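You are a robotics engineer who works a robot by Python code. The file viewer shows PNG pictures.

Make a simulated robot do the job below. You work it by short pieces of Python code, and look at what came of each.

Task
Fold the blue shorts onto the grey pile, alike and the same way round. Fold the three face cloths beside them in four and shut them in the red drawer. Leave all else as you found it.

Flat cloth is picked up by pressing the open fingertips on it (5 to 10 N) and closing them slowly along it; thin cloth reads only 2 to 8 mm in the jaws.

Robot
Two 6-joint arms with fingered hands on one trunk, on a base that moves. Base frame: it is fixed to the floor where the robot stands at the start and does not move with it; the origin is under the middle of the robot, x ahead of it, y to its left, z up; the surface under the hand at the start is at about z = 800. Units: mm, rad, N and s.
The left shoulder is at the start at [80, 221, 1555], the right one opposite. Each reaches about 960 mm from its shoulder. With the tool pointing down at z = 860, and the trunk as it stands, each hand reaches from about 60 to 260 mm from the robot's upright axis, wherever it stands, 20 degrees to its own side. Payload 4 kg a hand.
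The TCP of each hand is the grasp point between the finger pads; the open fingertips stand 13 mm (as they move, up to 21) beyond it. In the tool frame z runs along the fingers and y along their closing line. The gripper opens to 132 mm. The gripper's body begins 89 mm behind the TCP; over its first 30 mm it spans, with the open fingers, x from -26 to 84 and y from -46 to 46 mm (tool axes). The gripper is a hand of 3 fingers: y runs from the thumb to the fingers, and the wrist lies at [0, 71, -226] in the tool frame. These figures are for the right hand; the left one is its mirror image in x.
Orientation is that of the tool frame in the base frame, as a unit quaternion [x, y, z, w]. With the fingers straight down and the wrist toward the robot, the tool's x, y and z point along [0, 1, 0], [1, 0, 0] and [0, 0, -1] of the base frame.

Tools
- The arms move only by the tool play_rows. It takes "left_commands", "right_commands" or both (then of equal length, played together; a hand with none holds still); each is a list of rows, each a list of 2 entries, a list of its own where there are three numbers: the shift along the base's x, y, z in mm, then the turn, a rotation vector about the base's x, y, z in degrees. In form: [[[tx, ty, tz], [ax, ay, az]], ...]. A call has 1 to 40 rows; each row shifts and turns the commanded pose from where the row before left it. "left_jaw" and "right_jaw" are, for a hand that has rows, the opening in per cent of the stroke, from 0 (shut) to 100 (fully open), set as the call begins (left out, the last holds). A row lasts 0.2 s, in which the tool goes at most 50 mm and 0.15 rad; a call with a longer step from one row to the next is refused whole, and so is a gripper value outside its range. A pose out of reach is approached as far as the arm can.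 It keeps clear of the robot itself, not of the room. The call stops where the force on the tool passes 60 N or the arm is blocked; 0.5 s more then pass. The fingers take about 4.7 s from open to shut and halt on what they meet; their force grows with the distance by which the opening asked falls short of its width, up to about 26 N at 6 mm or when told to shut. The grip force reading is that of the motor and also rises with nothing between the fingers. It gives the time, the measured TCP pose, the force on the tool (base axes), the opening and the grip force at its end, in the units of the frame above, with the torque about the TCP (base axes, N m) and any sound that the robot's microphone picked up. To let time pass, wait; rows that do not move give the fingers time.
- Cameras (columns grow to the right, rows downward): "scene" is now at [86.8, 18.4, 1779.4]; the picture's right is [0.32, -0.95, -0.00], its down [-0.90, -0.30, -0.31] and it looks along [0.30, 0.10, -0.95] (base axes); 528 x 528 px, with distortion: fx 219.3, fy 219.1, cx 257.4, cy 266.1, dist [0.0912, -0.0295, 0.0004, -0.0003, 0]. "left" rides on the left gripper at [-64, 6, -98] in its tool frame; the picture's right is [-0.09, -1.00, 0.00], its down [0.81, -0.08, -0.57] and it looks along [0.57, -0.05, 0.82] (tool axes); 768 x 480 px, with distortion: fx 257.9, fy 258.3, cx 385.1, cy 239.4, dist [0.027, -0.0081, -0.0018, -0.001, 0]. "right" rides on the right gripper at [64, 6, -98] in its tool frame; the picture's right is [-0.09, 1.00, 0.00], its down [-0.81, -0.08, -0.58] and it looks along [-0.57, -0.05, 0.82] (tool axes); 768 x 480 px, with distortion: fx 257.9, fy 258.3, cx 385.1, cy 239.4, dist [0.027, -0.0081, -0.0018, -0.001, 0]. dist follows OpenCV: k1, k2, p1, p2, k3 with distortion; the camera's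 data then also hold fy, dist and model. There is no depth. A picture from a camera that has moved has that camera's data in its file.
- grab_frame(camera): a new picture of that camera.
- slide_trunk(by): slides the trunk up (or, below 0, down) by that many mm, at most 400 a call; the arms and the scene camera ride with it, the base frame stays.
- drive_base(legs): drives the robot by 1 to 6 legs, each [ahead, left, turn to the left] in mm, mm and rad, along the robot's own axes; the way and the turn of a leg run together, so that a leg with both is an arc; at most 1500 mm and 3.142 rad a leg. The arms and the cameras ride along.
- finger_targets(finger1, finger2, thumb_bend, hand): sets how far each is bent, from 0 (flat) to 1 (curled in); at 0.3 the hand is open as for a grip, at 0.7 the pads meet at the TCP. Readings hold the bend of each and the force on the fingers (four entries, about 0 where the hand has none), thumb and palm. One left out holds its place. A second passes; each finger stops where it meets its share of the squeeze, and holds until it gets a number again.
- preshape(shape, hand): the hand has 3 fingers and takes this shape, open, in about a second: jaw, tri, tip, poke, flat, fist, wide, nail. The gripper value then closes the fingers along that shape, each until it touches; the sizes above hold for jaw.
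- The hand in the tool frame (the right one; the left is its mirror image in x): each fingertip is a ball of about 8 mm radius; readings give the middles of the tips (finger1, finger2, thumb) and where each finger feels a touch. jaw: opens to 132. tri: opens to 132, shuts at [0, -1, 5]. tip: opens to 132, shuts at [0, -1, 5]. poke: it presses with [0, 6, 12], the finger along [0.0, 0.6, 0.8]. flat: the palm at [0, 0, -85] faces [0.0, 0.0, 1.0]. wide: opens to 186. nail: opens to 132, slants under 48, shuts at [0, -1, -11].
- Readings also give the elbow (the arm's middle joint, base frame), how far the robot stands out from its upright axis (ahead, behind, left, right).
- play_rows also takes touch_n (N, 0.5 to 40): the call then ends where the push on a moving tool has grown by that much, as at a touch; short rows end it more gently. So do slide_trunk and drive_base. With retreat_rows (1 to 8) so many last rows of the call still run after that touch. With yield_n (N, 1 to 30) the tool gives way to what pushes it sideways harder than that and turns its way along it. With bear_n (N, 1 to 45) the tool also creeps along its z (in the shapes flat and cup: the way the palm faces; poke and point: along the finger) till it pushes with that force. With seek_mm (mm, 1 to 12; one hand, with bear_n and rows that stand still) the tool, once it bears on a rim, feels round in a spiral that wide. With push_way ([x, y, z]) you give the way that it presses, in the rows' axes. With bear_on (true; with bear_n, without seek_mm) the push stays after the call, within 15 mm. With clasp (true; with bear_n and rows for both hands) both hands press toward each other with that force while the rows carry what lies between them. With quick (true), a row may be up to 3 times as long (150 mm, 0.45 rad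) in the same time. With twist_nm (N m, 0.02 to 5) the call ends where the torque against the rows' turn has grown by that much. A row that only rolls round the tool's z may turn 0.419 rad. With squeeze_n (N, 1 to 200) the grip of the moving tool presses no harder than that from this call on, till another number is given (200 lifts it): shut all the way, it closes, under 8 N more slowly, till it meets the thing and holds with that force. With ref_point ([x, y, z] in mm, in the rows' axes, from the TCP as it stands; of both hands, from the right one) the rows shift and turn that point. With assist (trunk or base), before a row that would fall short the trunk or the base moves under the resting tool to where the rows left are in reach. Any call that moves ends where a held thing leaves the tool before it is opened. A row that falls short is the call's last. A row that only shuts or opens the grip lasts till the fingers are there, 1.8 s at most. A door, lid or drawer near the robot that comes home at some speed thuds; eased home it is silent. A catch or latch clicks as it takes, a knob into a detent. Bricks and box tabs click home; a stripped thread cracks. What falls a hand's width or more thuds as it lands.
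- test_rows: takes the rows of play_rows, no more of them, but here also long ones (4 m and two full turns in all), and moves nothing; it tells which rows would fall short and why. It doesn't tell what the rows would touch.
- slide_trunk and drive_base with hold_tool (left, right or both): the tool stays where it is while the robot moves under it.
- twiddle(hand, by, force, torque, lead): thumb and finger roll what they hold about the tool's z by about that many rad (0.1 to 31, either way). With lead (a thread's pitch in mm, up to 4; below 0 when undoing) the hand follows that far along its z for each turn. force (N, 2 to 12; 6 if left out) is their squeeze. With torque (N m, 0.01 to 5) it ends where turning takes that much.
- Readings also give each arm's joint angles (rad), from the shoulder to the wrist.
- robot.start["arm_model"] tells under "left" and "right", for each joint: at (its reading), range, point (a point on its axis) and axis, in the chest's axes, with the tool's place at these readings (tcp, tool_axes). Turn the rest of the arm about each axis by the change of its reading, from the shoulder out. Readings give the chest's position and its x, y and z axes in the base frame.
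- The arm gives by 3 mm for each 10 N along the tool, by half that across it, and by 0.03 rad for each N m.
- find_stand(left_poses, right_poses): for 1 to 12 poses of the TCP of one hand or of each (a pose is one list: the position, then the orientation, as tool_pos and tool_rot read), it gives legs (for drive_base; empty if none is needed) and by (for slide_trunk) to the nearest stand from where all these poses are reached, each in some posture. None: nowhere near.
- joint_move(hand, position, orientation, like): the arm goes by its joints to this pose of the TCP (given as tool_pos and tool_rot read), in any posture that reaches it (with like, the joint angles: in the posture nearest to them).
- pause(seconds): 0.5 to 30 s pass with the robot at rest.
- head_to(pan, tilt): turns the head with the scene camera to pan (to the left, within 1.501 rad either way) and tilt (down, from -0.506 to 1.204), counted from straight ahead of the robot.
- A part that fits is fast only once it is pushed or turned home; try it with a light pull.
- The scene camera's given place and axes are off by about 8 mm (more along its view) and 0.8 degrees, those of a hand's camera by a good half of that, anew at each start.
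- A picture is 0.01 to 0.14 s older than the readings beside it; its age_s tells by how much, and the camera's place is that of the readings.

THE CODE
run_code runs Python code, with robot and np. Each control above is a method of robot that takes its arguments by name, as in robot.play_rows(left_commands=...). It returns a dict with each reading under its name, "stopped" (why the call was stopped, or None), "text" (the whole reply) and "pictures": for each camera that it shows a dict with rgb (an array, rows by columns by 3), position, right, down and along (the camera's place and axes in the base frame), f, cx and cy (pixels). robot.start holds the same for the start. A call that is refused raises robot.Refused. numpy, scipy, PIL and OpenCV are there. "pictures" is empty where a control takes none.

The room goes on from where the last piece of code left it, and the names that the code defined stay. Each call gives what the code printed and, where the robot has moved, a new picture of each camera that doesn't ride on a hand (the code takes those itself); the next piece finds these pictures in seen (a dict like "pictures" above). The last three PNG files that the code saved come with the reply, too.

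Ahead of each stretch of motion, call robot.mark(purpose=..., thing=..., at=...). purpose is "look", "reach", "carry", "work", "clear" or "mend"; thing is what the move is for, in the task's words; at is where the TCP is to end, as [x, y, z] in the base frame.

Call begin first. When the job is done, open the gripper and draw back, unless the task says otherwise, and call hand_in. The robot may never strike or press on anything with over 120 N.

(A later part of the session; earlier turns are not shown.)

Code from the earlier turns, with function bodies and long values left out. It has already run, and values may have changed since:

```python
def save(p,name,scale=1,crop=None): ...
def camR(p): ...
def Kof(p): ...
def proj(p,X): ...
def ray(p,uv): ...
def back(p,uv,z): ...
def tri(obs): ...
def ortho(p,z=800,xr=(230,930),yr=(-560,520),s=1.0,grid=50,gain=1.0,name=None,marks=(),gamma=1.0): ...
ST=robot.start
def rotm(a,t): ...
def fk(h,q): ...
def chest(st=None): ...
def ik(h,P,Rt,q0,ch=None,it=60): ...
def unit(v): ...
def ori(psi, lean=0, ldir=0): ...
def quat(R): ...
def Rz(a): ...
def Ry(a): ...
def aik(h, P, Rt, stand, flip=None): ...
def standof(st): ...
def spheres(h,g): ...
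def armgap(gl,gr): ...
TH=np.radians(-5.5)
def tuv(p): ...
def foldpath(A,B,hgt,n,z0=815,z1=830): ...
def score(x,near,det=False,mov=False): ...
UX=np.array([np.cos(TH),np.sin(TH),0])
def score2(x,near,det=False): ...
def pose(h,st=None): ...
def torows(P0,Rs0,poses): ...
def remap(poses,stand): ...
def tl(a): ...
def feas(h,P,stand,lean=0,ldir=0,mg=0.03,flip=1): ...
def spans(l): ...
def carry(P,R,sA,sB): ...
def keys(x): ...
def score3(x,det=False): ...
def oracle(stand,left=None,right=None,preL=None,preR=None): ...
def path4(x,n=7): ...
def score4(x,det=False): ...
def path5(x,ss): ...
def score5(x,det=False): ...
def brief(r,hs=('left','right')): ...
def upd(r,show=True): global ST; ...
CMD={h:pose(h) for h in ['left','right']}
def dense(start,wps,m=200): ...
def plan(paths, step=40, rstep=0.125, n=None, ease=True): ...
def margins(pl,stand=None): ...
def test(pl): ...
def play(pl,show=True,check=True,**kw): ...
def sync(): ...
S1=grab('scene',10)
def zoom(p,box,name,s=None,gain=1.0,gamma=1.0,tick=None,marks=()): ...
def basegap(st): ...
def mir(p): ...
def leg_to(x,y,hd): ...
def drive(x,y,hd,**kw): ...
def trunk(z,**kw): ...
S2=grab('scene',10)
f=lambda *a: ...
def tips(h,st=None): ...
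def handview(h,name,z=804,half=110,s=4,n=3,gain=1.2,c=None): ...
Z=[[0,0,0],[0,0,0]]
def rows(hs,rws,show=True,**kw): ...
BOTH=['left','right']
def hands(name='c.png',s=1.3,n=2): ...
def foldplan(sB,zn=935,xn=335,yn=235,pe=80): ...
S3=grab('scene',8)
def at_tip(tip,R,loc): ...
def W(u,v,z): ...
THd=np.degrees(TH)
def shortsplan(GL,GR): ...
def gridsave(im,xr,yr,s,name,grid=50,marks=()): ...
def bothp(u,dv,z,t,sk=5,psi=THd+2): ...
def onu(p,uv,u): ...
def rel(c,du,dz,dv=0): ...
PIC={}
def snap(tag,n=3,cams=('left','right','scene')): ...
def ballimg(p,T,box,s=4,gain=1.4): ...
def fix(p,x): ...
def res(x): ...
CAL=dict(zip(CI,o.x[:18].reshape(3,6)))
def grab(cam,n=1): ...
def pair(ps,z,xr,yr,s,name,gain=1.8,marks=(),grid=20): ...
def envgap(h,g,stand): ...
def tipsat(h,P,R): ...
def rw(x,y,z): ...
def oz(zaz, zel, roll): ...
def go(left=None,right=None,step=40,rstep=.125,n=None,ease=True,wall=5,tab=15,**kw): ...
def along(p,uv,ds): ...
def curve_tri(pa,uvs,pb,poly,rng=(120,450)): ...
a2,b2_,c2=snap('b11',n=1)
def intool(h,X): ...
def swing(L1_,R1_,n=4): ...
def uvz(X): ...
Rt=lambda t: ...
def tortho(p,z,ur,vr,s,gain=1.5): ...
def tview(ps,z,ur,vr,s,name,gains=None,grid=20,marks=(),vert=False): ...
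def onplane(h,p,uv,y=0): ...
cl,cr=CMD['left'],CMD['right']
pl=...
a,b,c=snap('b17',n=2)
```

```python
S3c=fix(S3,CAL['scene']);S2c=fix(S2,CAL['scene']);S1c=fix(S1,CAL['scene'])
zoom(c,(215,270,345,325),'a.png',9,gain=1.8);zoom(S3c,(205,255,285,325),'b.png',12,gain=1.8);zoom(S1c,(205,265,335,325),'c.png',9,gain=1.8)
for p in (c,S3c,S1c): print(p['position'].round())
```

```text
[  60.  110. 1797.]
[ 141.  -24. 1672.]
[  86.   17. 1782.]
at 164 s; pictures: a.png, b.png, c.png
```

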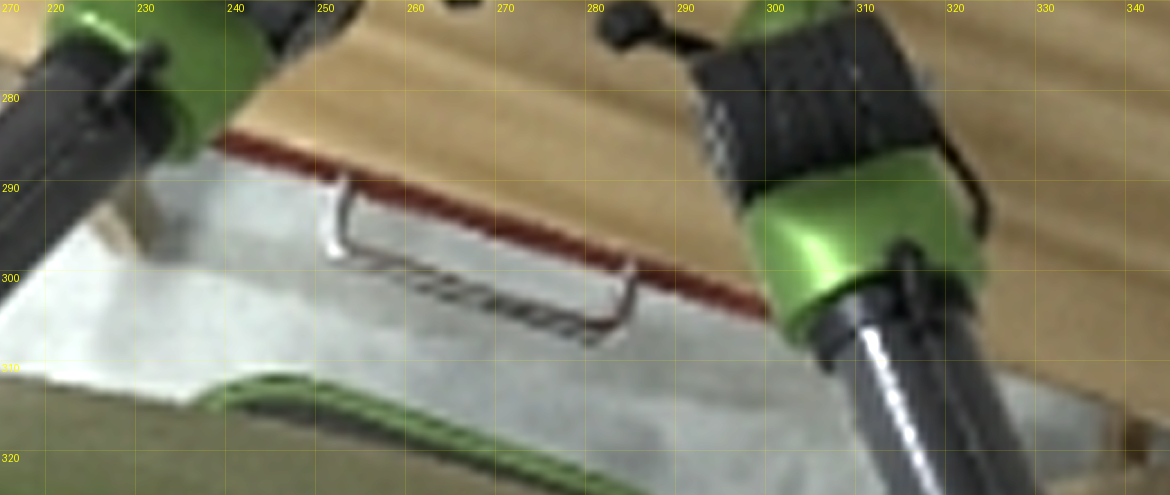

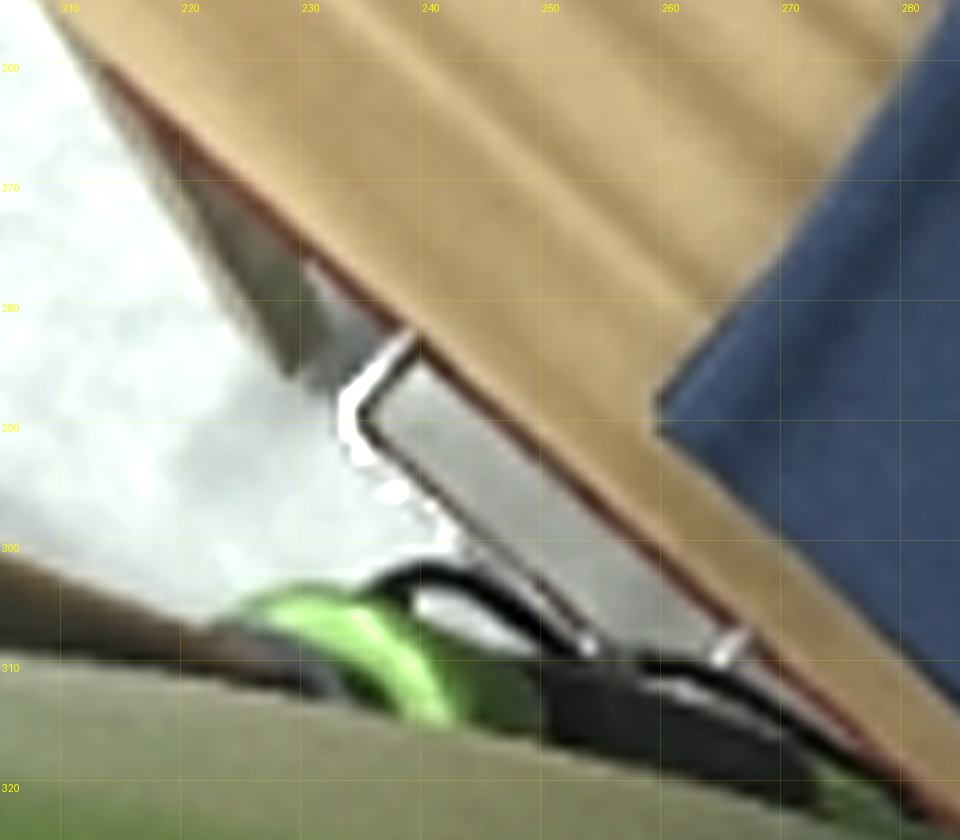

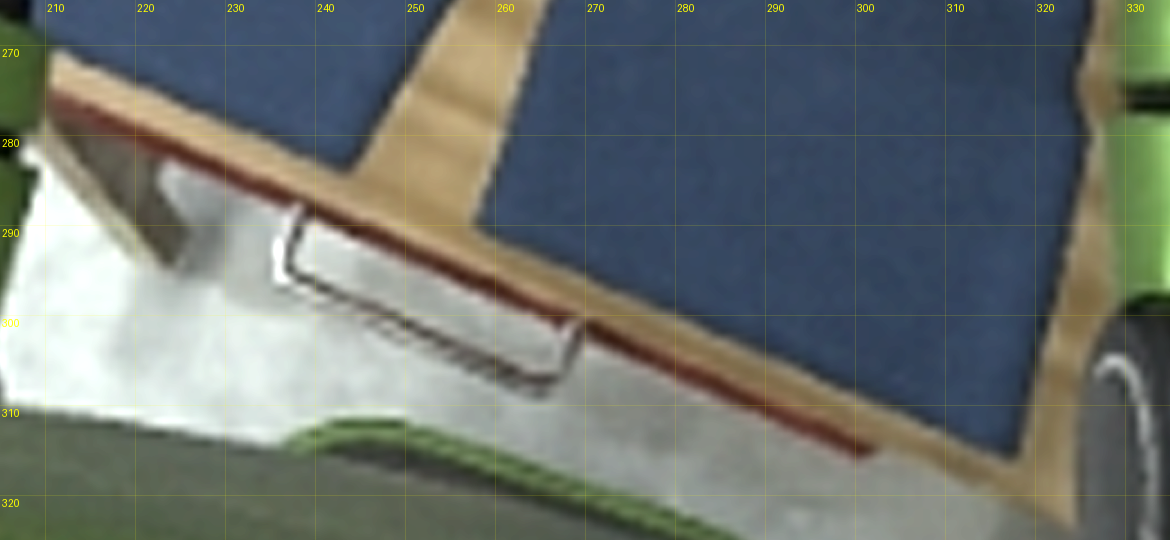

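```python
for nm,o in [('post L',[(c,(253.8,289.8)),(S3c,(239.5,283)),(S1c,(238.5,288.3))]),('post R',[(c,(285,299.7)),(S3c,(267,307.8)),(S1c,(269,301))]),('bar L',[(c,(252,297.3)),(S3c,(234,290)),(S1c,(236.2,295.5))])]:
    X,e=tri(o);print(nm,uvz(X),e)
G=W(268,80,822);RG_=ori(THd+89,1,THd+89)
robot.mark(purpose='reach',thing='brown face cloth, middle of the strip',at=G.tolist())
go(left=[(W(215,150,895),ori(35,25,THd)),(W(264,86,852),ori(THd+86,3,THd+60)),(G+[0,0,2],RG_)],right=[(W(140,-50,890),ori(THd,52,THd)),(W(125,-110,900),ori(THd,50,THd)),(W(122,-120,902),ori(THd,50,THd))],left_jaw=45)
rows(['left'],[[[0,0,-4],[0,0,0]],Z,Z,Z,Z],bear_n=8)
print(uvz(tips('left')))
a,b,c=snap('b18',n=2)
tview([a,c],808,(160,400),(-100,280),2.4,'a.png',[1.8,2.2],vert=True,marks=tuv(tips('left')))
```

```text
post L [ -3. 176. 749.] [array([-0.1,  0. ]), array([-0.1,  0.4]), array([ 0.1, -0.4])]
post R [ -2.  19. 746.] [array([ 0., -0.]), array([0.1, 0.1]), array([-0.1,  0. ])]
bar L [-39. 173. 748.] [array([ 0.1, -0. ]), array([0.1, 0.4]), array([-0.3, -0.3])]
{'left': {'jm': -0.06, 'tab': 100, 'wall': 341, 'dq': 0.34}, 'right': {'jm': 0.76, 'tab': 105, 'wall': 215, 'dq': 0.04}, 'gap': 34, 'n': 17}
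Traceback (most recent call last):
  File "code82", line 6, in <module>
    go(left=[(W(215,150,895),ori(35,25,THd)),(W(264,86,852),ori(THd+86,3,THd+60)),(G+[0,0,2],RG_)],right=[(W(140,-50,890),ori(THd,52,THd)),(W(125,-110,900),ori(THd,50,THd)),(W(122,-120,902),ori(THd,50,THd))],left_jaw=45)
    ~~^^^^^^^^^^^^^^^^^^^^^^^^^^^^^^^^^^^^^^^^^^^^^^^^^^^^^^^^^^^^^^^^^^^^^^^^^^^^^^^^^^^^^^^^^^^^^^^^^^^^^^^^^^^^^^^^^^^^^^^^^^^^^^^^^^^^^^^^^^^^^^^^^^^^^^^^^^^^^^^^^^^^^^^^^^^^^^^^^^^^^^^^^^^^^^^^^^^^^^^^^^^^^^^^^^^^^^
  File "code63", line 7, in go
    return play(pl,**kw)
  File "code14", line 59, in play
    if 'every row is in reach' not in t: raise RuntimeError(t)
                                         ^^^^^^^^^^^^^^^^^^^^^
RuntimeError: left hand would fall short: row 17 (row 17: the arm is stretched; short by 4.0 mm and 0.0 rad; the last pose is in reach with the trunk moved by -100.0 mm; with assist the robot looks for a place from which the rows are in reach)
at 164 s; pictures: scene
```

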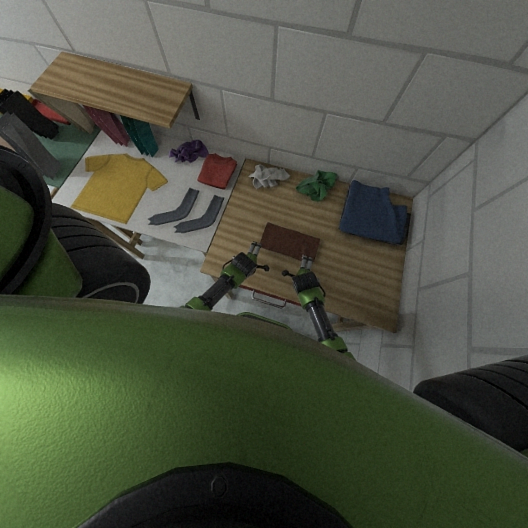

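```python
trunk(1470,hold_tool='both')
go(left=[(W(215,150,895),ori(35,25,THd)),(W(264,86,852),ori(THd+86,3,THd+60)),(G+[0,0,2],RG_)],right=[(W(140,-50,890),ori(THd,52,THd)),(W(125,-110,900),ori(THd,50,THd)),(W(122,-120,902),ori(THd,50,THd))],left_jaw=45)
rows(['left'],[[[0,0,-4],[0,0,0]],Z,Z,Z,Z],bear_n=8)
print(uvz(tips('left')))
a,b,c=snap('b18',n=2)
tview([a,c],808,(160,400),(-100,280),2.4,'a.png',[1.8,2.2],vert=True,marks=tuv(tips('left')))
```

```text
t 166.6 stopped: None | stand [-23.8, 102.3, -0.107, 1470.2]
  left [432.5, 196.2, 881.2] F [0.1, -2.4, 2.7] gap 32.2 grip 0.1 ff [0.0, 0.1, 0.0, 0.0, 0.0, 0.1] q [-0.356, -0.387, 0.0, 1.953, -0.098, -1.323, 0.377]
  right [414.7, -24.7, 881.5] F [-1.5, -0.5, 1.9] gap 32.2 grip 0.2 ff [0.0, 0.1, 0.1, 0.0, 0.0, 0.1] q [-0.552, -0.311, 0.0, 1.897, -0.136, -1.36, 0.557]
{'left': {'jm': 0.26, 'tab': 100, 'wall': 341, 'dq': 0.13}, 'right': {'jm': 0.49, 'tab': 105, 'wall': 206, 'dq': 0.04}, 'gap': 35, 'n': 17}
t 170.5 stopped: None | stand [-22.7, 101.5, -0.107, 1470.1]
  left [539.1, 53.1, 824.1] F [-5.1, -2.9, 1.3] gap 59.2 grip 0.1 ff [0.0, 0.0, 0.0, 0.0, 0.0, 0.1] q [-0.291, 0.374, 0.0, 1.066, 0.674, -1.29, 1.709]
  right [374.7, -131.1, 901.8] F [-1.0, -0.2, 1.8] gap 32.2 grip 0.1 ff [0.1, 0.0, 0.0, 0.0, 0.1, 0.1] q [-0.14, -0.454, 0.0, 2.089, -0.026, -1.457, 0.133]
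  > left joints allow a turn about the tool's z of: [1.222, -1.047]
  > right joints allow a turn about the tool's z of: [1.396, -3.142]
t 171.8 stopped: None | stand [-23.5, 101.5, -0.107, 1470.2]
  left [539.4, 53.3, 819.5] F [-6.0, -2.8, 6.5] gap 59.2 grip 0.1 ff [0.0, 0.0, 0.0, 0.1, 0.0, 0.0] q [-0.29, 0.377, 0.0, 1.044, 0.679, -1.274, 1.695]
  right [374.6, -131.2, 901.8] F [-1.0, -0.3, 1.9] gap 32.2 grip 0.0 ff [0.0, 0.0, 0.1, 0.0, 0.0, 0.0] q [-0.141, -0.452, 0.0, 2.087, -0.026, -1.457, 0.134]
  > left joints allow a turn about the tool's z of: [1.047, -1.047]
[[281. 117. 815.]
 [257. 117. 815.]
 [268.  40. 814.]]
at 172 s; pictures: scene, a.png
```

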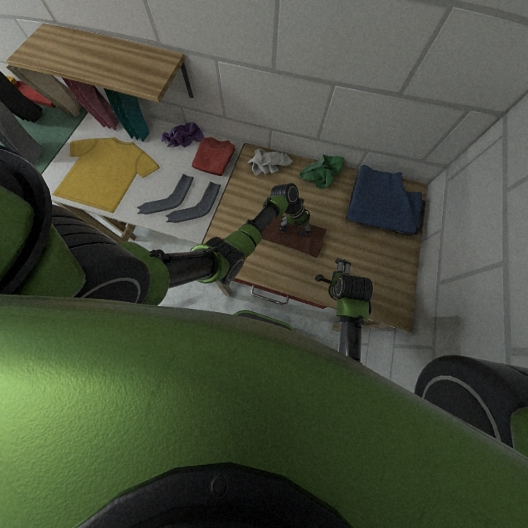

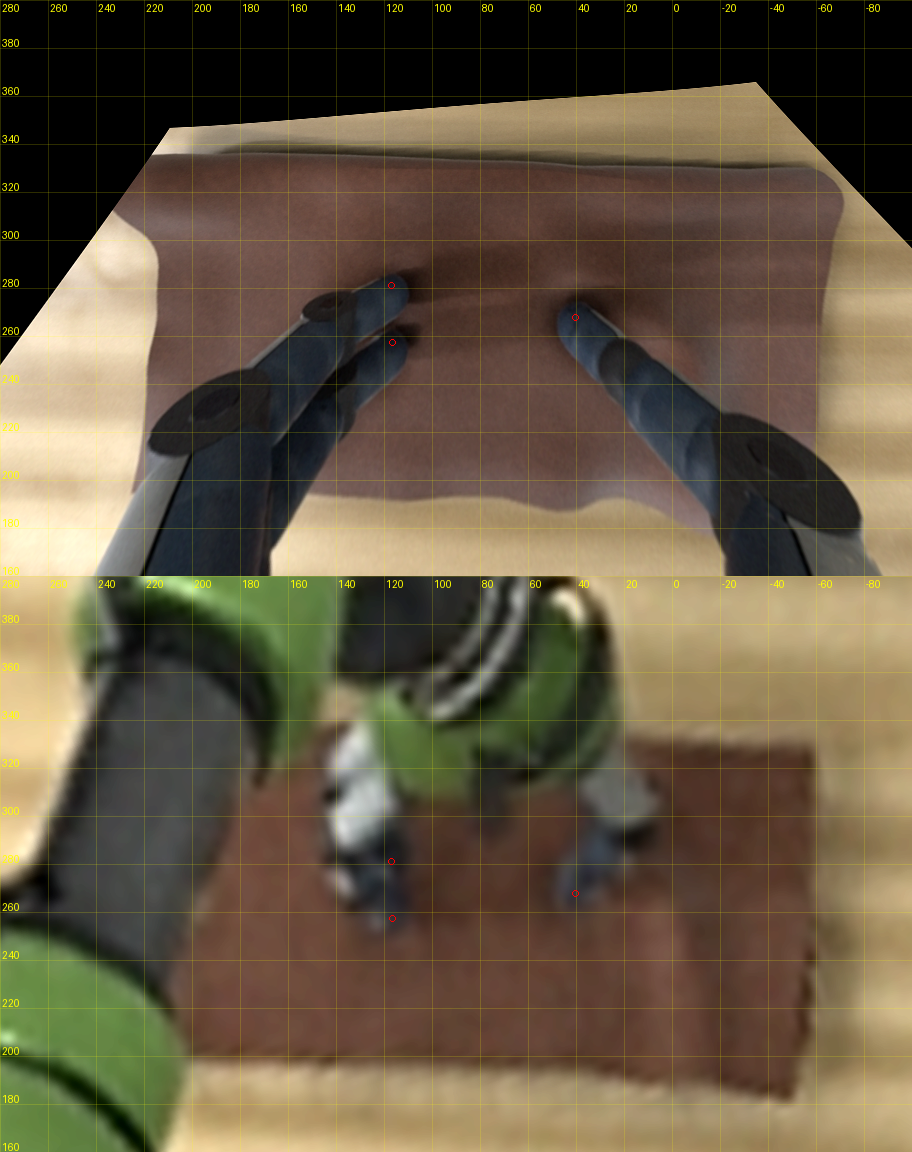

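```python
robot.mark(purpose='work',thing='fold brown face cloth in four',at=G.tolist())
rows(['left'],[Z]*2,bear_n=9,show=False)
rows(['left'],[Z]*13,bear_n=9,left_jaw=0)
print(uvz(tips('left')))
a,b,c=snap('b19',n=2)
tview([a,c],808,(160,400),(-100,280),2.4,'a.png',[1.8,2.2],vert=True,marks=tuv(tips('left')));save(np.clip(a['rgb']*1.6,0,255).astype(np.uint8),'b.png',1.3)
```

```text
t 178.1 stopped: None | stand [-23.6, 101.8, -0.107, 1470.2]
  left [540.6, 53.3, 818.5] F [-5.3, -1.5, 8.7] gap 9.3 grip 25.7 ff [0.0, 0.1, 0.1, 0.0, 0.0, 0.0] q [-0.29, 0.38, 0.0, 1.035, 0.679, -1.269, 1.691]
  right [375.2, -131.2, 901.4] F [-1.5, -0.4, 1.9] gap 32.2 grip 0.1 ff [0.0, 0.0, 0.0, 0.1, 0.0, 0.0] q [-0.14, -0.45, 0.0, 2.086, -0.026, -1.456, 0.133]
  > left joints allow a turn about the tool's z of: [1.047, -1.047]
[[282.  86. 814.]
 [258.  86. 814.]
 [269.  64. 815.]]
at 178 s; pictures: scene, a.png, b.png
```

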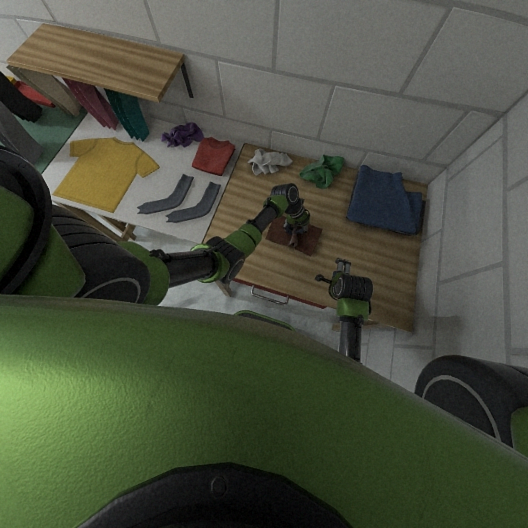

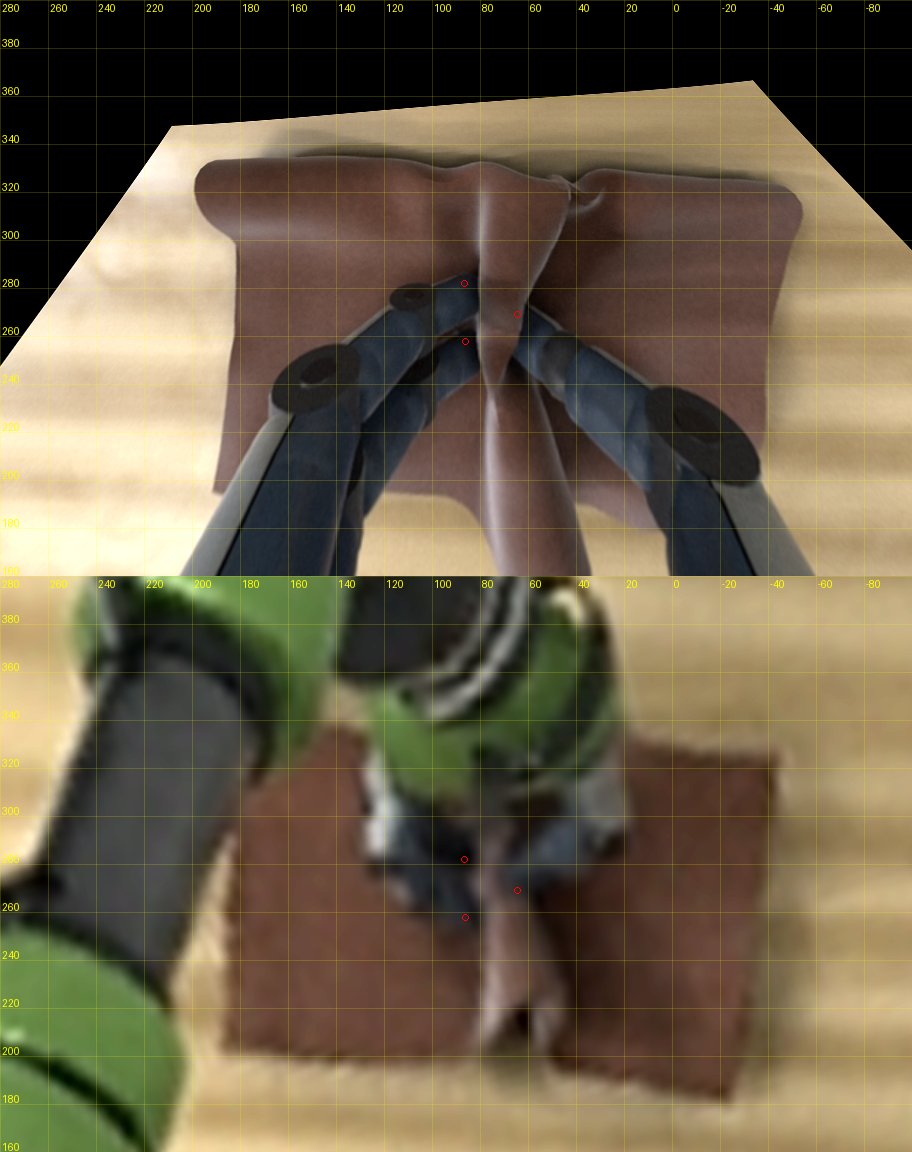

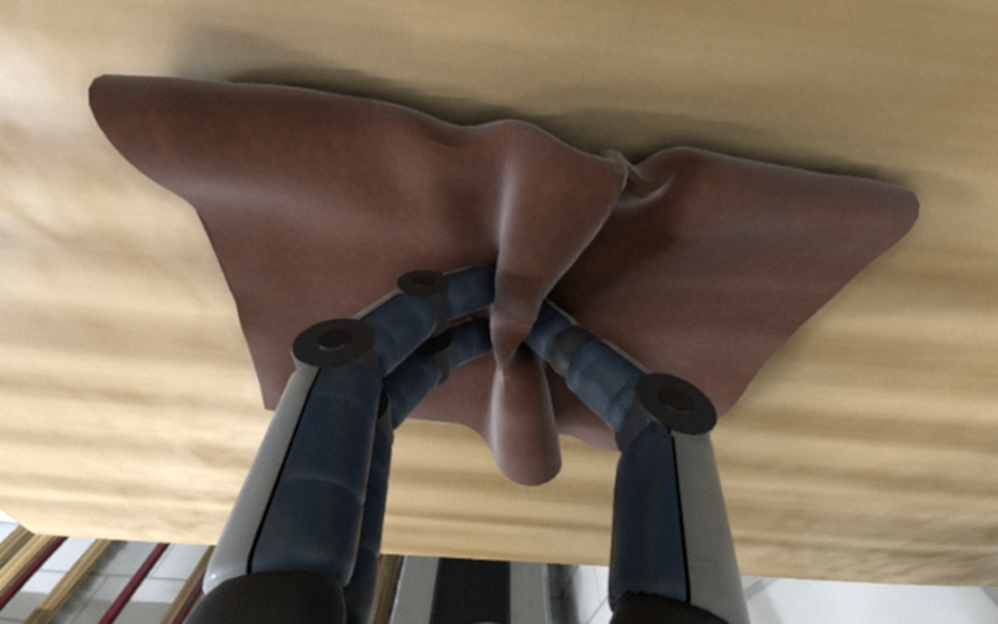

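```python
robot.mark(purpose='carry',thing='brown face cloth to the red drawer',at=W(-60,240,960).tolist())
go(left=[(W(266,82,880),RG_),(W(250,120,965),ori(70,8,THd)),(W(200,240,975),ori(15,32,THd))],step=28)
a,b,c=snap('b20',n=1)
sD=W(-540,110,0);drive(sD[0],sD[1],TH)
a2,b2_,c2=snap('b21',n=2)
save(np.vstack([np.clip(a2['rgb']*1.5,0,255).astype(np.uint8),np.clip(b2_['rgb']*1.3,0,255).astype(np.uint8)]),'b.png',1.3);zoom(c2,(190,190,370,310),'a.png',6,gain=1.9)
```

```text
{'left': {'jm': -0.06, 'tab': 107, 'wall': 340, 'dq': 0.16}, 'gap': 164, 'n': 16}
Traceback (most recent call last):
  File "code85", line 3, in <module>
    go(left=[(W(266,82,880),RG_),(W(250,120,965),ori(70,8,THd)),(W(200,240,975),ori(15,32,THd))],step=28)
    ~~^^^^^^^^^^^^^^^^^^^^^^^^^^^^^^^^^^^^^^^^^^^^^^^^^^^^^^^^^^^^^^^^^^^^^^^^^^^^^^^^^^^^^^^^^^^^^^^^^^^
  File "code63", line 7, in go
    return play(pl,**kw)
  File "code14", line 59, in play
    if 'every row is in reach' not in t: raise RuntimeError(t)
                                         ^^^^^^^^^^^^^^^^^^^^^
RuntimeError: left hand would fall short: row 13, 14, 16 (row 13: joint 5 at its end (1 is at the shoulder); short by 9.0 mm and 0.07 rad; the last pose is in reach with the trunk moved by 50.0 mm; with assist the robot looks for a place from which the rows are in reach)
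at 178 s; pictures: scene
```

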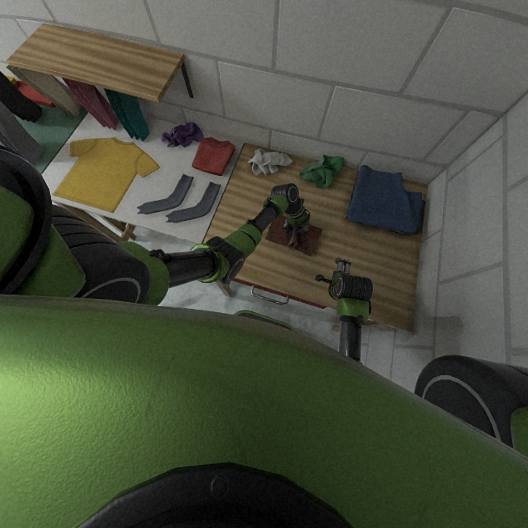

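```python
go(left=[(W(266,82,880),RG_),(W(255,130,950),ori(80,5,THd)),(W(235,250,955),ori(70,14,THd))],step=28)
sD=W(-540,110,0);drive(sD[0],sD[1],TH)
a,b,c=snap('b21',n=2)
save(np.vstack([np.clip(a['rgb']*1.5,0,255).astype(np.uint8),np.clip(b['rgb']*1.3,0,255).astype(np.uint8)]),'b.png',1.3);zoom(c,(190,190,370,310),'a.png',6,gain=1.9)
```

```text
{'left': {'jm': 0.17, 'tab': 107, 'wall': 341, 'dq': 0.12}, 'gap': 164, 'n': 12}
t 181.1 stopped: None | stand [-23.0, 102.2, -0.107, 1470.1]
  left [522.0, 226.5, 951.0] F [-4.6, -2.9, 1.3] gap 9.2 grip 26.5 ff [0.1, 0.0, 0.0, 0.1, 0.0, 0.0] q [0.066, 0.101, 0.0, 1.796, 0.7, -1.826, 1.388]
  right [375.5, -131.0, 901.4] F [-1.4, -0.4, 2.1] gap 32.2 grip 0.0 ff [0.1, 0.1, 0.0, 0.0, 0.1, 0.0] q [-0.14, -0.45, 0.0, 2.086, -0.026, -1.456, 0.133]
  > left joints allow a turn about the tool's z of: [0.175, -1.571]
leg [-2.44359e+02  3.28610e+01  1.10000e-02]
t 183.9 stopped: None | stand [-264.9, 158.7, -0.091, 1470.1]
  left [277.9, 290.9, 951.1] F [-3.8, -2.5, 1.9] gap 9.2 grip 26.2 ff [0.0, 0.1, 0.0, 0.0, 0.0, 0.0] q [0.068, 0.103, 0.0, 1.796, 0.7, -1.833, 1.382]
  right [136.0, -68.8, 901.2] F [-1.6, -0.7, 2.1] gap 32.2 grip 0.1 ff [0.1, 0.1, 0.0, 0.0, 0.0, 0.0] q [-0.141, -0.45, 0.0, 2.087, -0.026, -1.461, 0.134]
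[-266.4, 160.1, -0.091] [590.0, 290.0, 310.0, 300.0]
at 186 s; pictures: scene, b.png, a.png
```

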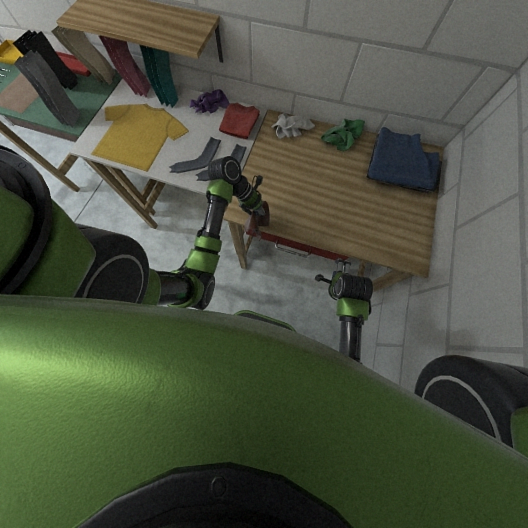

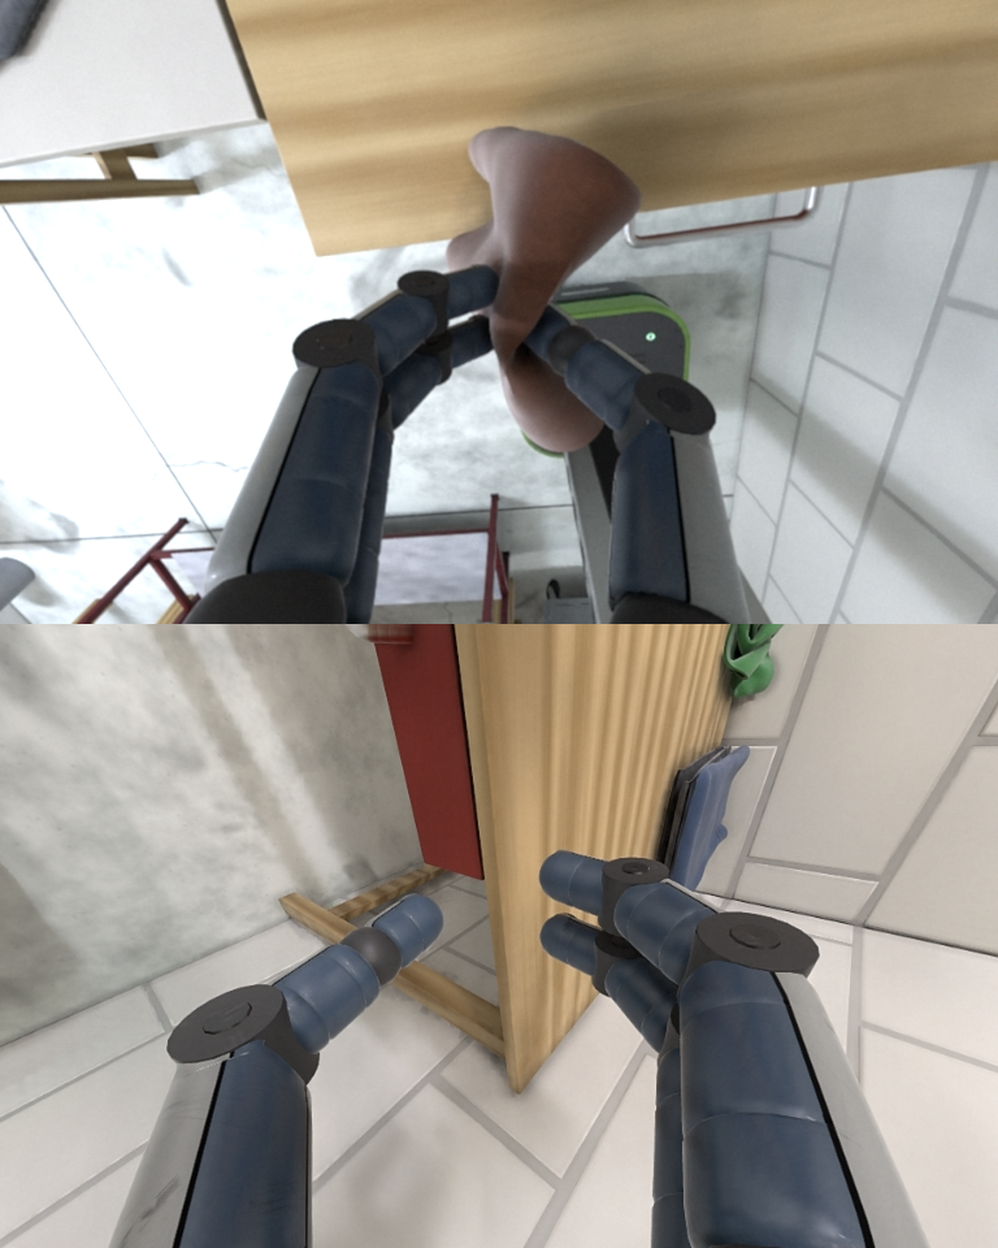

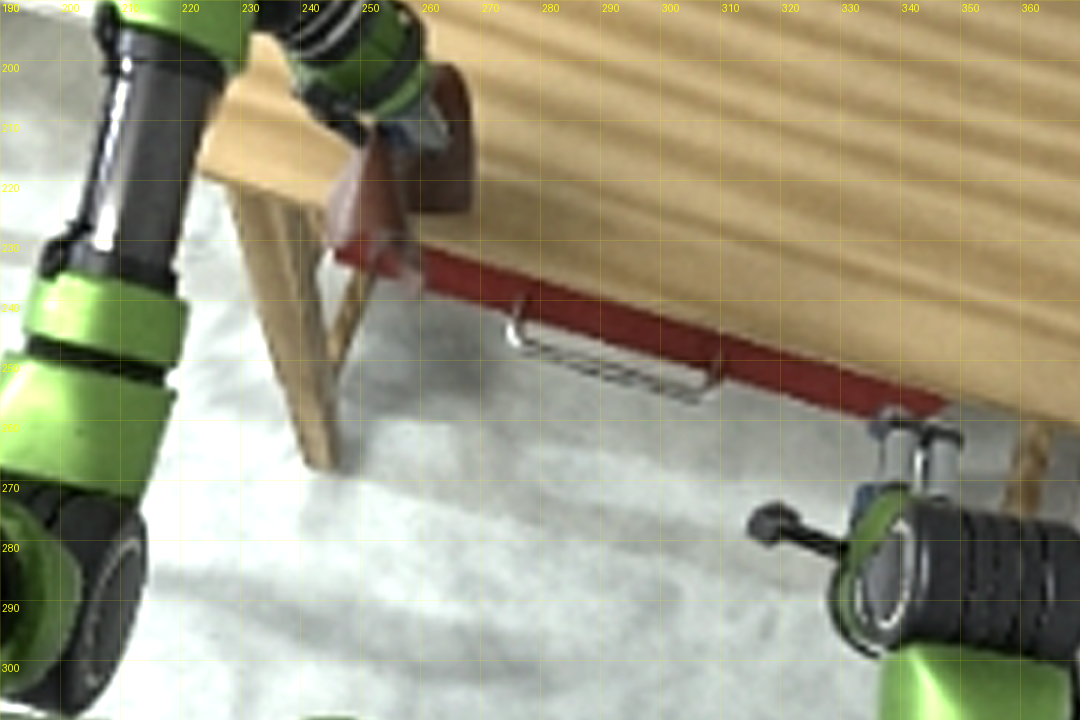

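```python
g=lambda *x:np.array(x)/1.3
c17=PIC['b17s']
for nm,o in [('bar L',[(a,g(633,241)),(c,(275.5,246.8)),(c17,(252,297.3)),(S1c,(236.2,295.5))]),('bar R',[(a,g(807,217)),(c,(307,256)),(c17,(282,306.7))]),
  ('post L',[(c,(277.5,239.5)),(c17,(253.8,289.8)),(S3c,(239.5,283))]),('post R',[(c,(310,249.5)),(c17,(285,299.7)),(S3c,(267,307.8))])]:
    X,e=tri(o);print(nm,uvz(X),e)
for uv in [g(424,862-624),g(483,879-624),g(503,1000-624),g(410,635-624)]: print([onu(b,uv,u).tolist() for u in (0,8)])
for uv in [(245.5,233),(247,229),(348,257)]: print([onu(c,uv,u).tolist() for u in (0,8)])
zoom(b,(240,0,420,220),'a.png',4,gain=1.4)
```

```text
bar L [-39. 173. 738.] [array([-0.3, -0.1]), array([ 0.1, -0. ]), array([0.1, 0.2]), array([-0.1, -0.1])]
bar R [-38.  22. 740.] [array([-0.1, -0. ]), array([-0.2, -0.2]), array([0.2, 0.2])]
post L [ -1. 177. 743.] [array([-0.2, -0.2]), array([-0. , -0.1]), array([0.1, 0.4])]
post R [ -2.  18. 740.] [array([-0.3, -0.3]), array([0.1, 0.1]), array([0.2, 0.3])]
[[-0.0, -147.0, 696.0], [8.0, -153.0, 684.0]]
[[-0.0, -146.0, 776.0], [8.0, -151.0, 768.0]]
[[-0.0, -288.0, 785.0], [8.0, -300.0, 777.0]]
[[-0.0, 16.0, 736.0], [8.0, 17.0, 726.0]]
[[-0.0, 340.0, 706.0], [8.0, 344.0, 689.0]]
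[[0.0, 330.0, 754.0], [8.0, 333.0, 737.0]]
[[-0.0, -148.0, 769.0], [8.0, -153.0, 753.0]]
at 186 s; pictures: a.png
```

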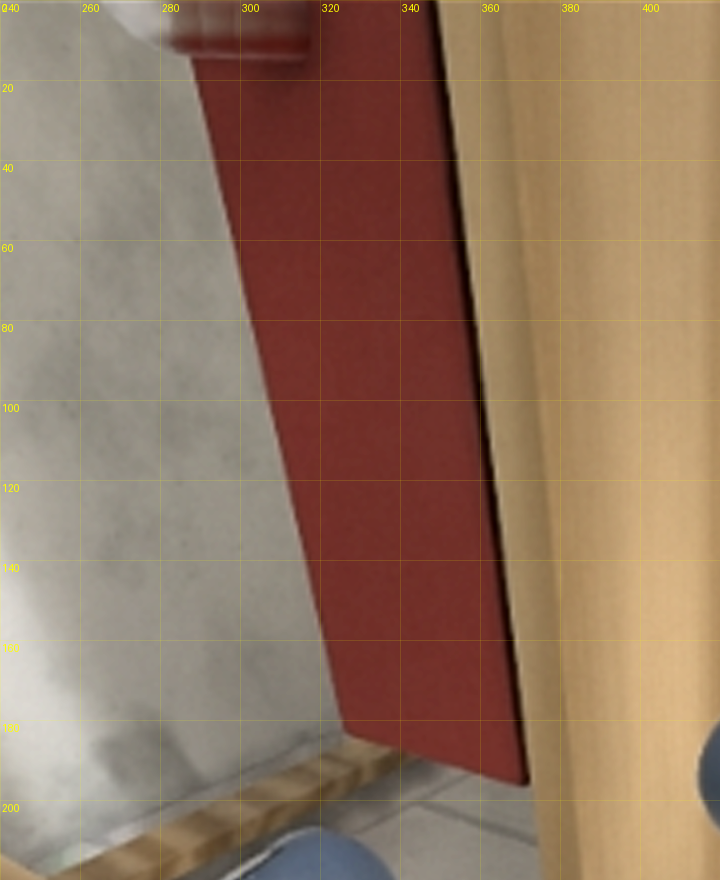

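```python
RH=ori(THd,70,THd);GH=W(-25,80,732)
robot.mark(purpose='reach',thing='red drawer handle',at=GH.tolist())
pre=(GH-RH[:,2]*60,RH)
pl=plan({'right':[(W(-125,0,815),ori(THd,62,THd)),pre]})
print(margins(pl),test({'right':pl['right']+[(GH,RH)]+[(GH-UX*d,RH) for d in (60,120,180,220,260,300)]}))
go(right=[(W(-125,0,815),ori(THd,62,THd)),pre],right_jaw=28,tab=-50)
a,b,c=snap('b22',n=2)
zoom(b,(200,0,560,400),'a.png',2.5,gain=1.4,marks=proj(b,np.vstack([tipsat('right',GH,RH),[W(-40,v,737) for v in (30,60,80,100,130)]])))
```

```text
{'right': {'jm': 0.53, 'tab': 129, 'wall': 218, 'dq': 0.18}, 'gap': 208, 'n': 8} every row is in reach
{'right': {'jm': 0.53, 'tab': 129, 'wall': 218, 'dq': 0.18}, 'gap': 208, 'n': 8}
t 187.8 stopped: None | stand [-264.9, 159.1, -0.091, 1470.1]
  left [277.6, 291.2, 951.2] F [-4.4, -2.5, 1.7] gap 9.2 grip 26.1 ff [0.0, 0.0, 0.1, 0.1, 0.0, 0.0] q [0.068, 0.101, 0.0, 1.798, 0.7, -1.833, 1.382]
  right [191.3, 87.5, 752.7] F [-1.8, -0.7, 3.0] gap 36.1 grip 0.1 ff [0.0, 0.0, 0.0, 0.0, 0.1, 0.0] q [-0.78, -0.126, 0.0, 1.199, -0.538, -0.761, 1.121]
  > right joints allow a turn about the tool's z of: [0.698, -1.745]
at 188 s; pictures: scene, a.png
```

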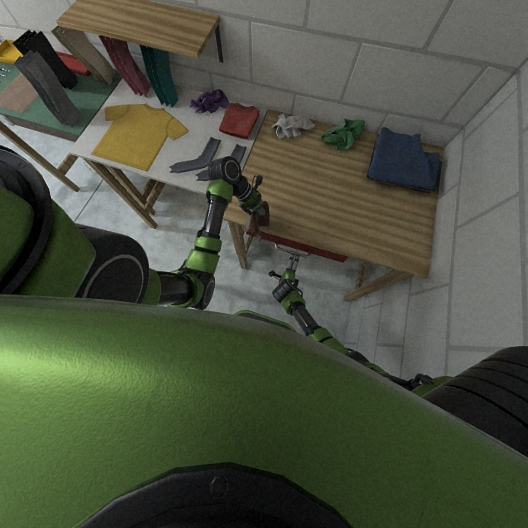

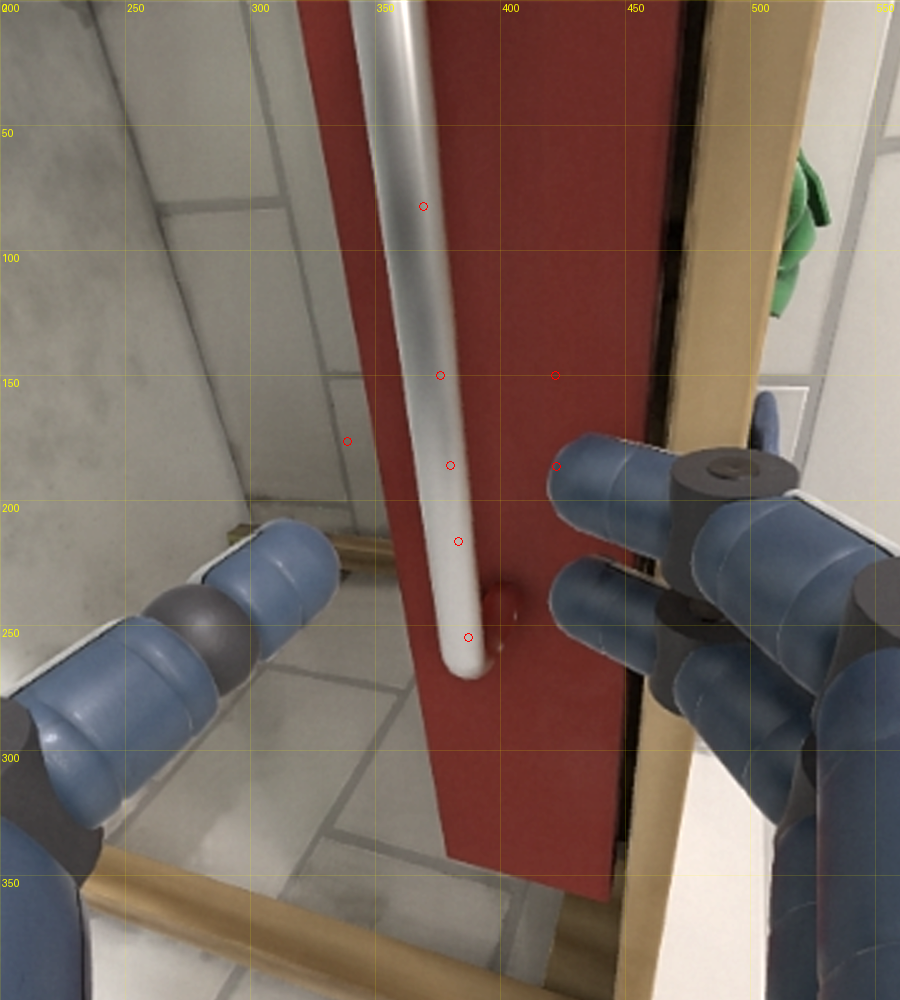

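```python
GH=W(-25,80,730)
go(right=[(GH,RH)],step=16,tab=-50)
rows(['right'],[Z]*6,right_jaw=0)
print(ST['right_fingertips'])
robot.mark(purpose='work',thing='open the red drawer',at=(GH-UX*260).tolist())
r=rows(['right'],[[(-UX*d).tolist(),[0,0,0]] for d in [3,6,10,14,17]+[20]*6+[15,10,5]],yield_n=6)
a,b,c=snap('b23',n=2);zoom(c,(190,190,370,320),'a.png',6,gain=1.9);save(np.clip(b['rgb']*1.3,0,255).astype(np.uint8),'b.png',1.3)
```

```text
{'right': {'jm': 0.45, 'tab': 73, 'wall': 279, 'dq': 0.06}, 'gap': 195, 'n': 6}
t 189.6 stopped: None | stand [-264.5, 159.2, -0.091, 1470.1]
  left [277.8, 291.3, 951.1] F [-4.4, -2.9, 1.6] gap 9.2 grip 25.7 ff [0.1, 0.1, 0.1, 0.1, 0.1, 0.1] q [0.068, 0.101, 0.0, 1.798, 0.7, -1.833, 1.384]
  right [247.4, 82.4, 729.9] F [-1.7, -1.1, 2.7] gap 36.1 grip 0.1 ff [0.1, 0.0, 0.0, 0.0, 0.0, 0.0] q [-0.653, 0.04, 0.0, 0.939, -0.548, -0.623, 1.049]
  > right joints allow a turn about the tool's z of: [0.524, -1.047]
t 192.1 stopped: None | stand [-264.6, 159.2, -0.091, 1470.2]
  left [277.6, 291.3, 951.1] F [-3.9, -2.9, 1.4] gap 9.2 grip 25.6 ff [0.0, 0.0, 0.0, 0.0, 0.1, 0.0] q [0.068, 0.101, 0.0, 1.798, 0.7, -1.833, 1.382]
  right [247.6, 82.6, 730.1] F [-1.4, -0.9, 3.1] gap 0.0 grip 3.6 ff [0.1, 0.1, 0.0, 0.0, 0.1, 0.0] q [-0.653, 0.04, 0.0, 0.939, -0.548, -0.625, 1.049]
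  > right joints allow a turn about the tool's z of: [0.524, -1.047]
[[11.8, 4.7, 4.2], [-11.6, 4.7, 3.4], [0.5, -4.9, 1.5]]
t 195.4 stopped: None | stand [-264.3, 158.8, -0.091, 1470.1]
  left [278.1, 291.1, 951.0] F [-4.1, -2.5, 1.3] gap 9.2 grip 26.1 ff [0.1, 0.0, 0.0, 0.0, 0.1, 0.0] q [0.068, 0.101, 0.0, 1.798, 0.7, -1.833, 1.384]
  right [49.6, 100.8, 729.0] F [3.5, -0.3, -0.7] gap 0.0 grip 25.7 ff [0.0, 0.0, 0.0, 0.0, 22.6, 0.0] q [-1.309, -0.264, 0.0, 1.234, -0.646, -0.932, 1.696]
  > right joints allow a turn about the tool's z of: [0.698, -1.571]
at 195 s; pictures: scene, a.png, b.png
```

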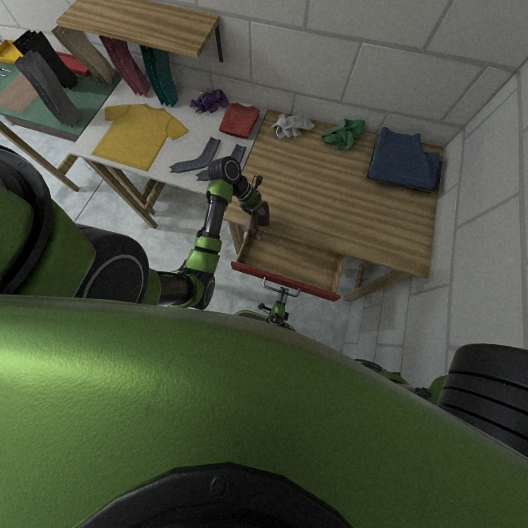

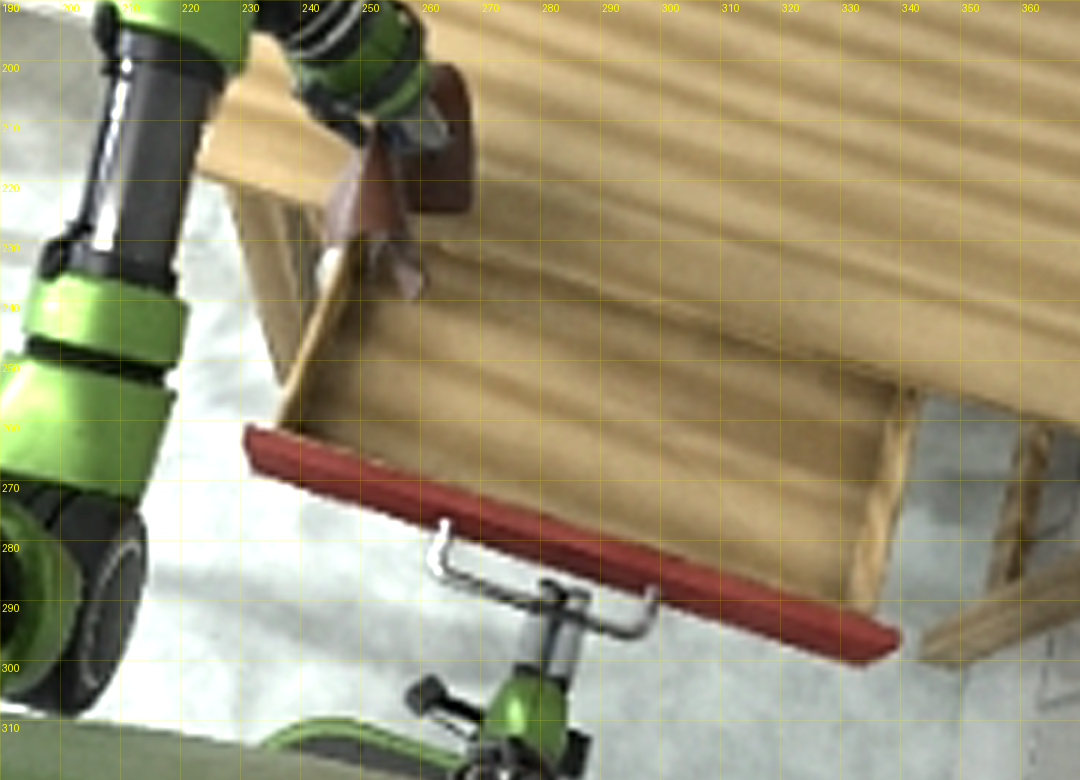

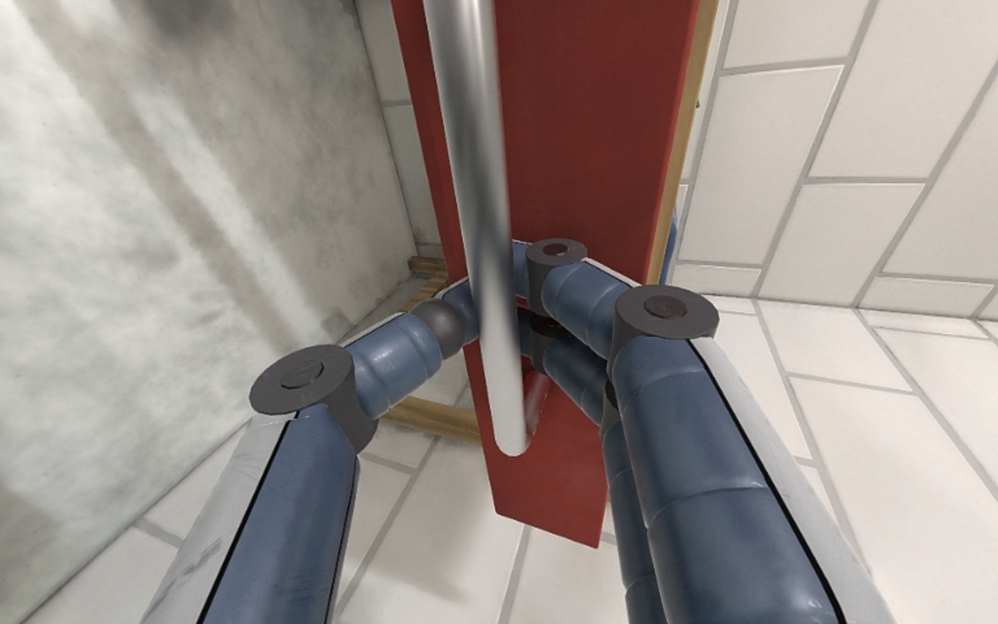

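```python
r=rows(['right'],[[(-UX*5).tolist(),[0,0,0]]]*15,touch_n=12)
print(uvz(pose('right')[0]))
a,b,c=snap('b24',n=2);tview([c],765,(-340,60),(-200,400),1.8,'a.png',[1.7]);save(np.clip(a['rgb']*1.3,0,255).astype(np.uint8),'b.png',1.3)
```

```text
t 198.7 stopped: stopped in row 14 (right hand): the force on the tool changed by as much as was asked; the commanded pose now lies on the row's line, as far along as the tool got | stand [-265.5, 159.0, -0.091, 1470.1]
  left [276.8, 291.3, 951.3] F [-4.4, -3.1, 1.7] gap 9.2 grip 26.1 ff [0.0, 0.1, 0.1, 0.0, 0.0, 0.1] q [0.068, 0.101, 0.0, 1.799, 0.7, -1.833, 1.384]
  right [-4.0, 105.8, 728.5] F [6.0, -0.3, -0.4] gap 0.0 grip 26.0 ff [0.0, 0.1, 0.0, 0.0, 22.4, 0.1] q [-1.58, -0.279, 0.0, 1.241, -0.611, -1.058, 1.915]
  > right joints allow a turn about the tool's z of: [0.698, -1.571]
  > stopped in row 14 (right hand): the force on the tool changed by as much as was asked; the commanded pose now lies on the row's line, as far along as the tool got
[-278.   80.  728.]
at 200 s; pictures: scene, a.png, b.png
```

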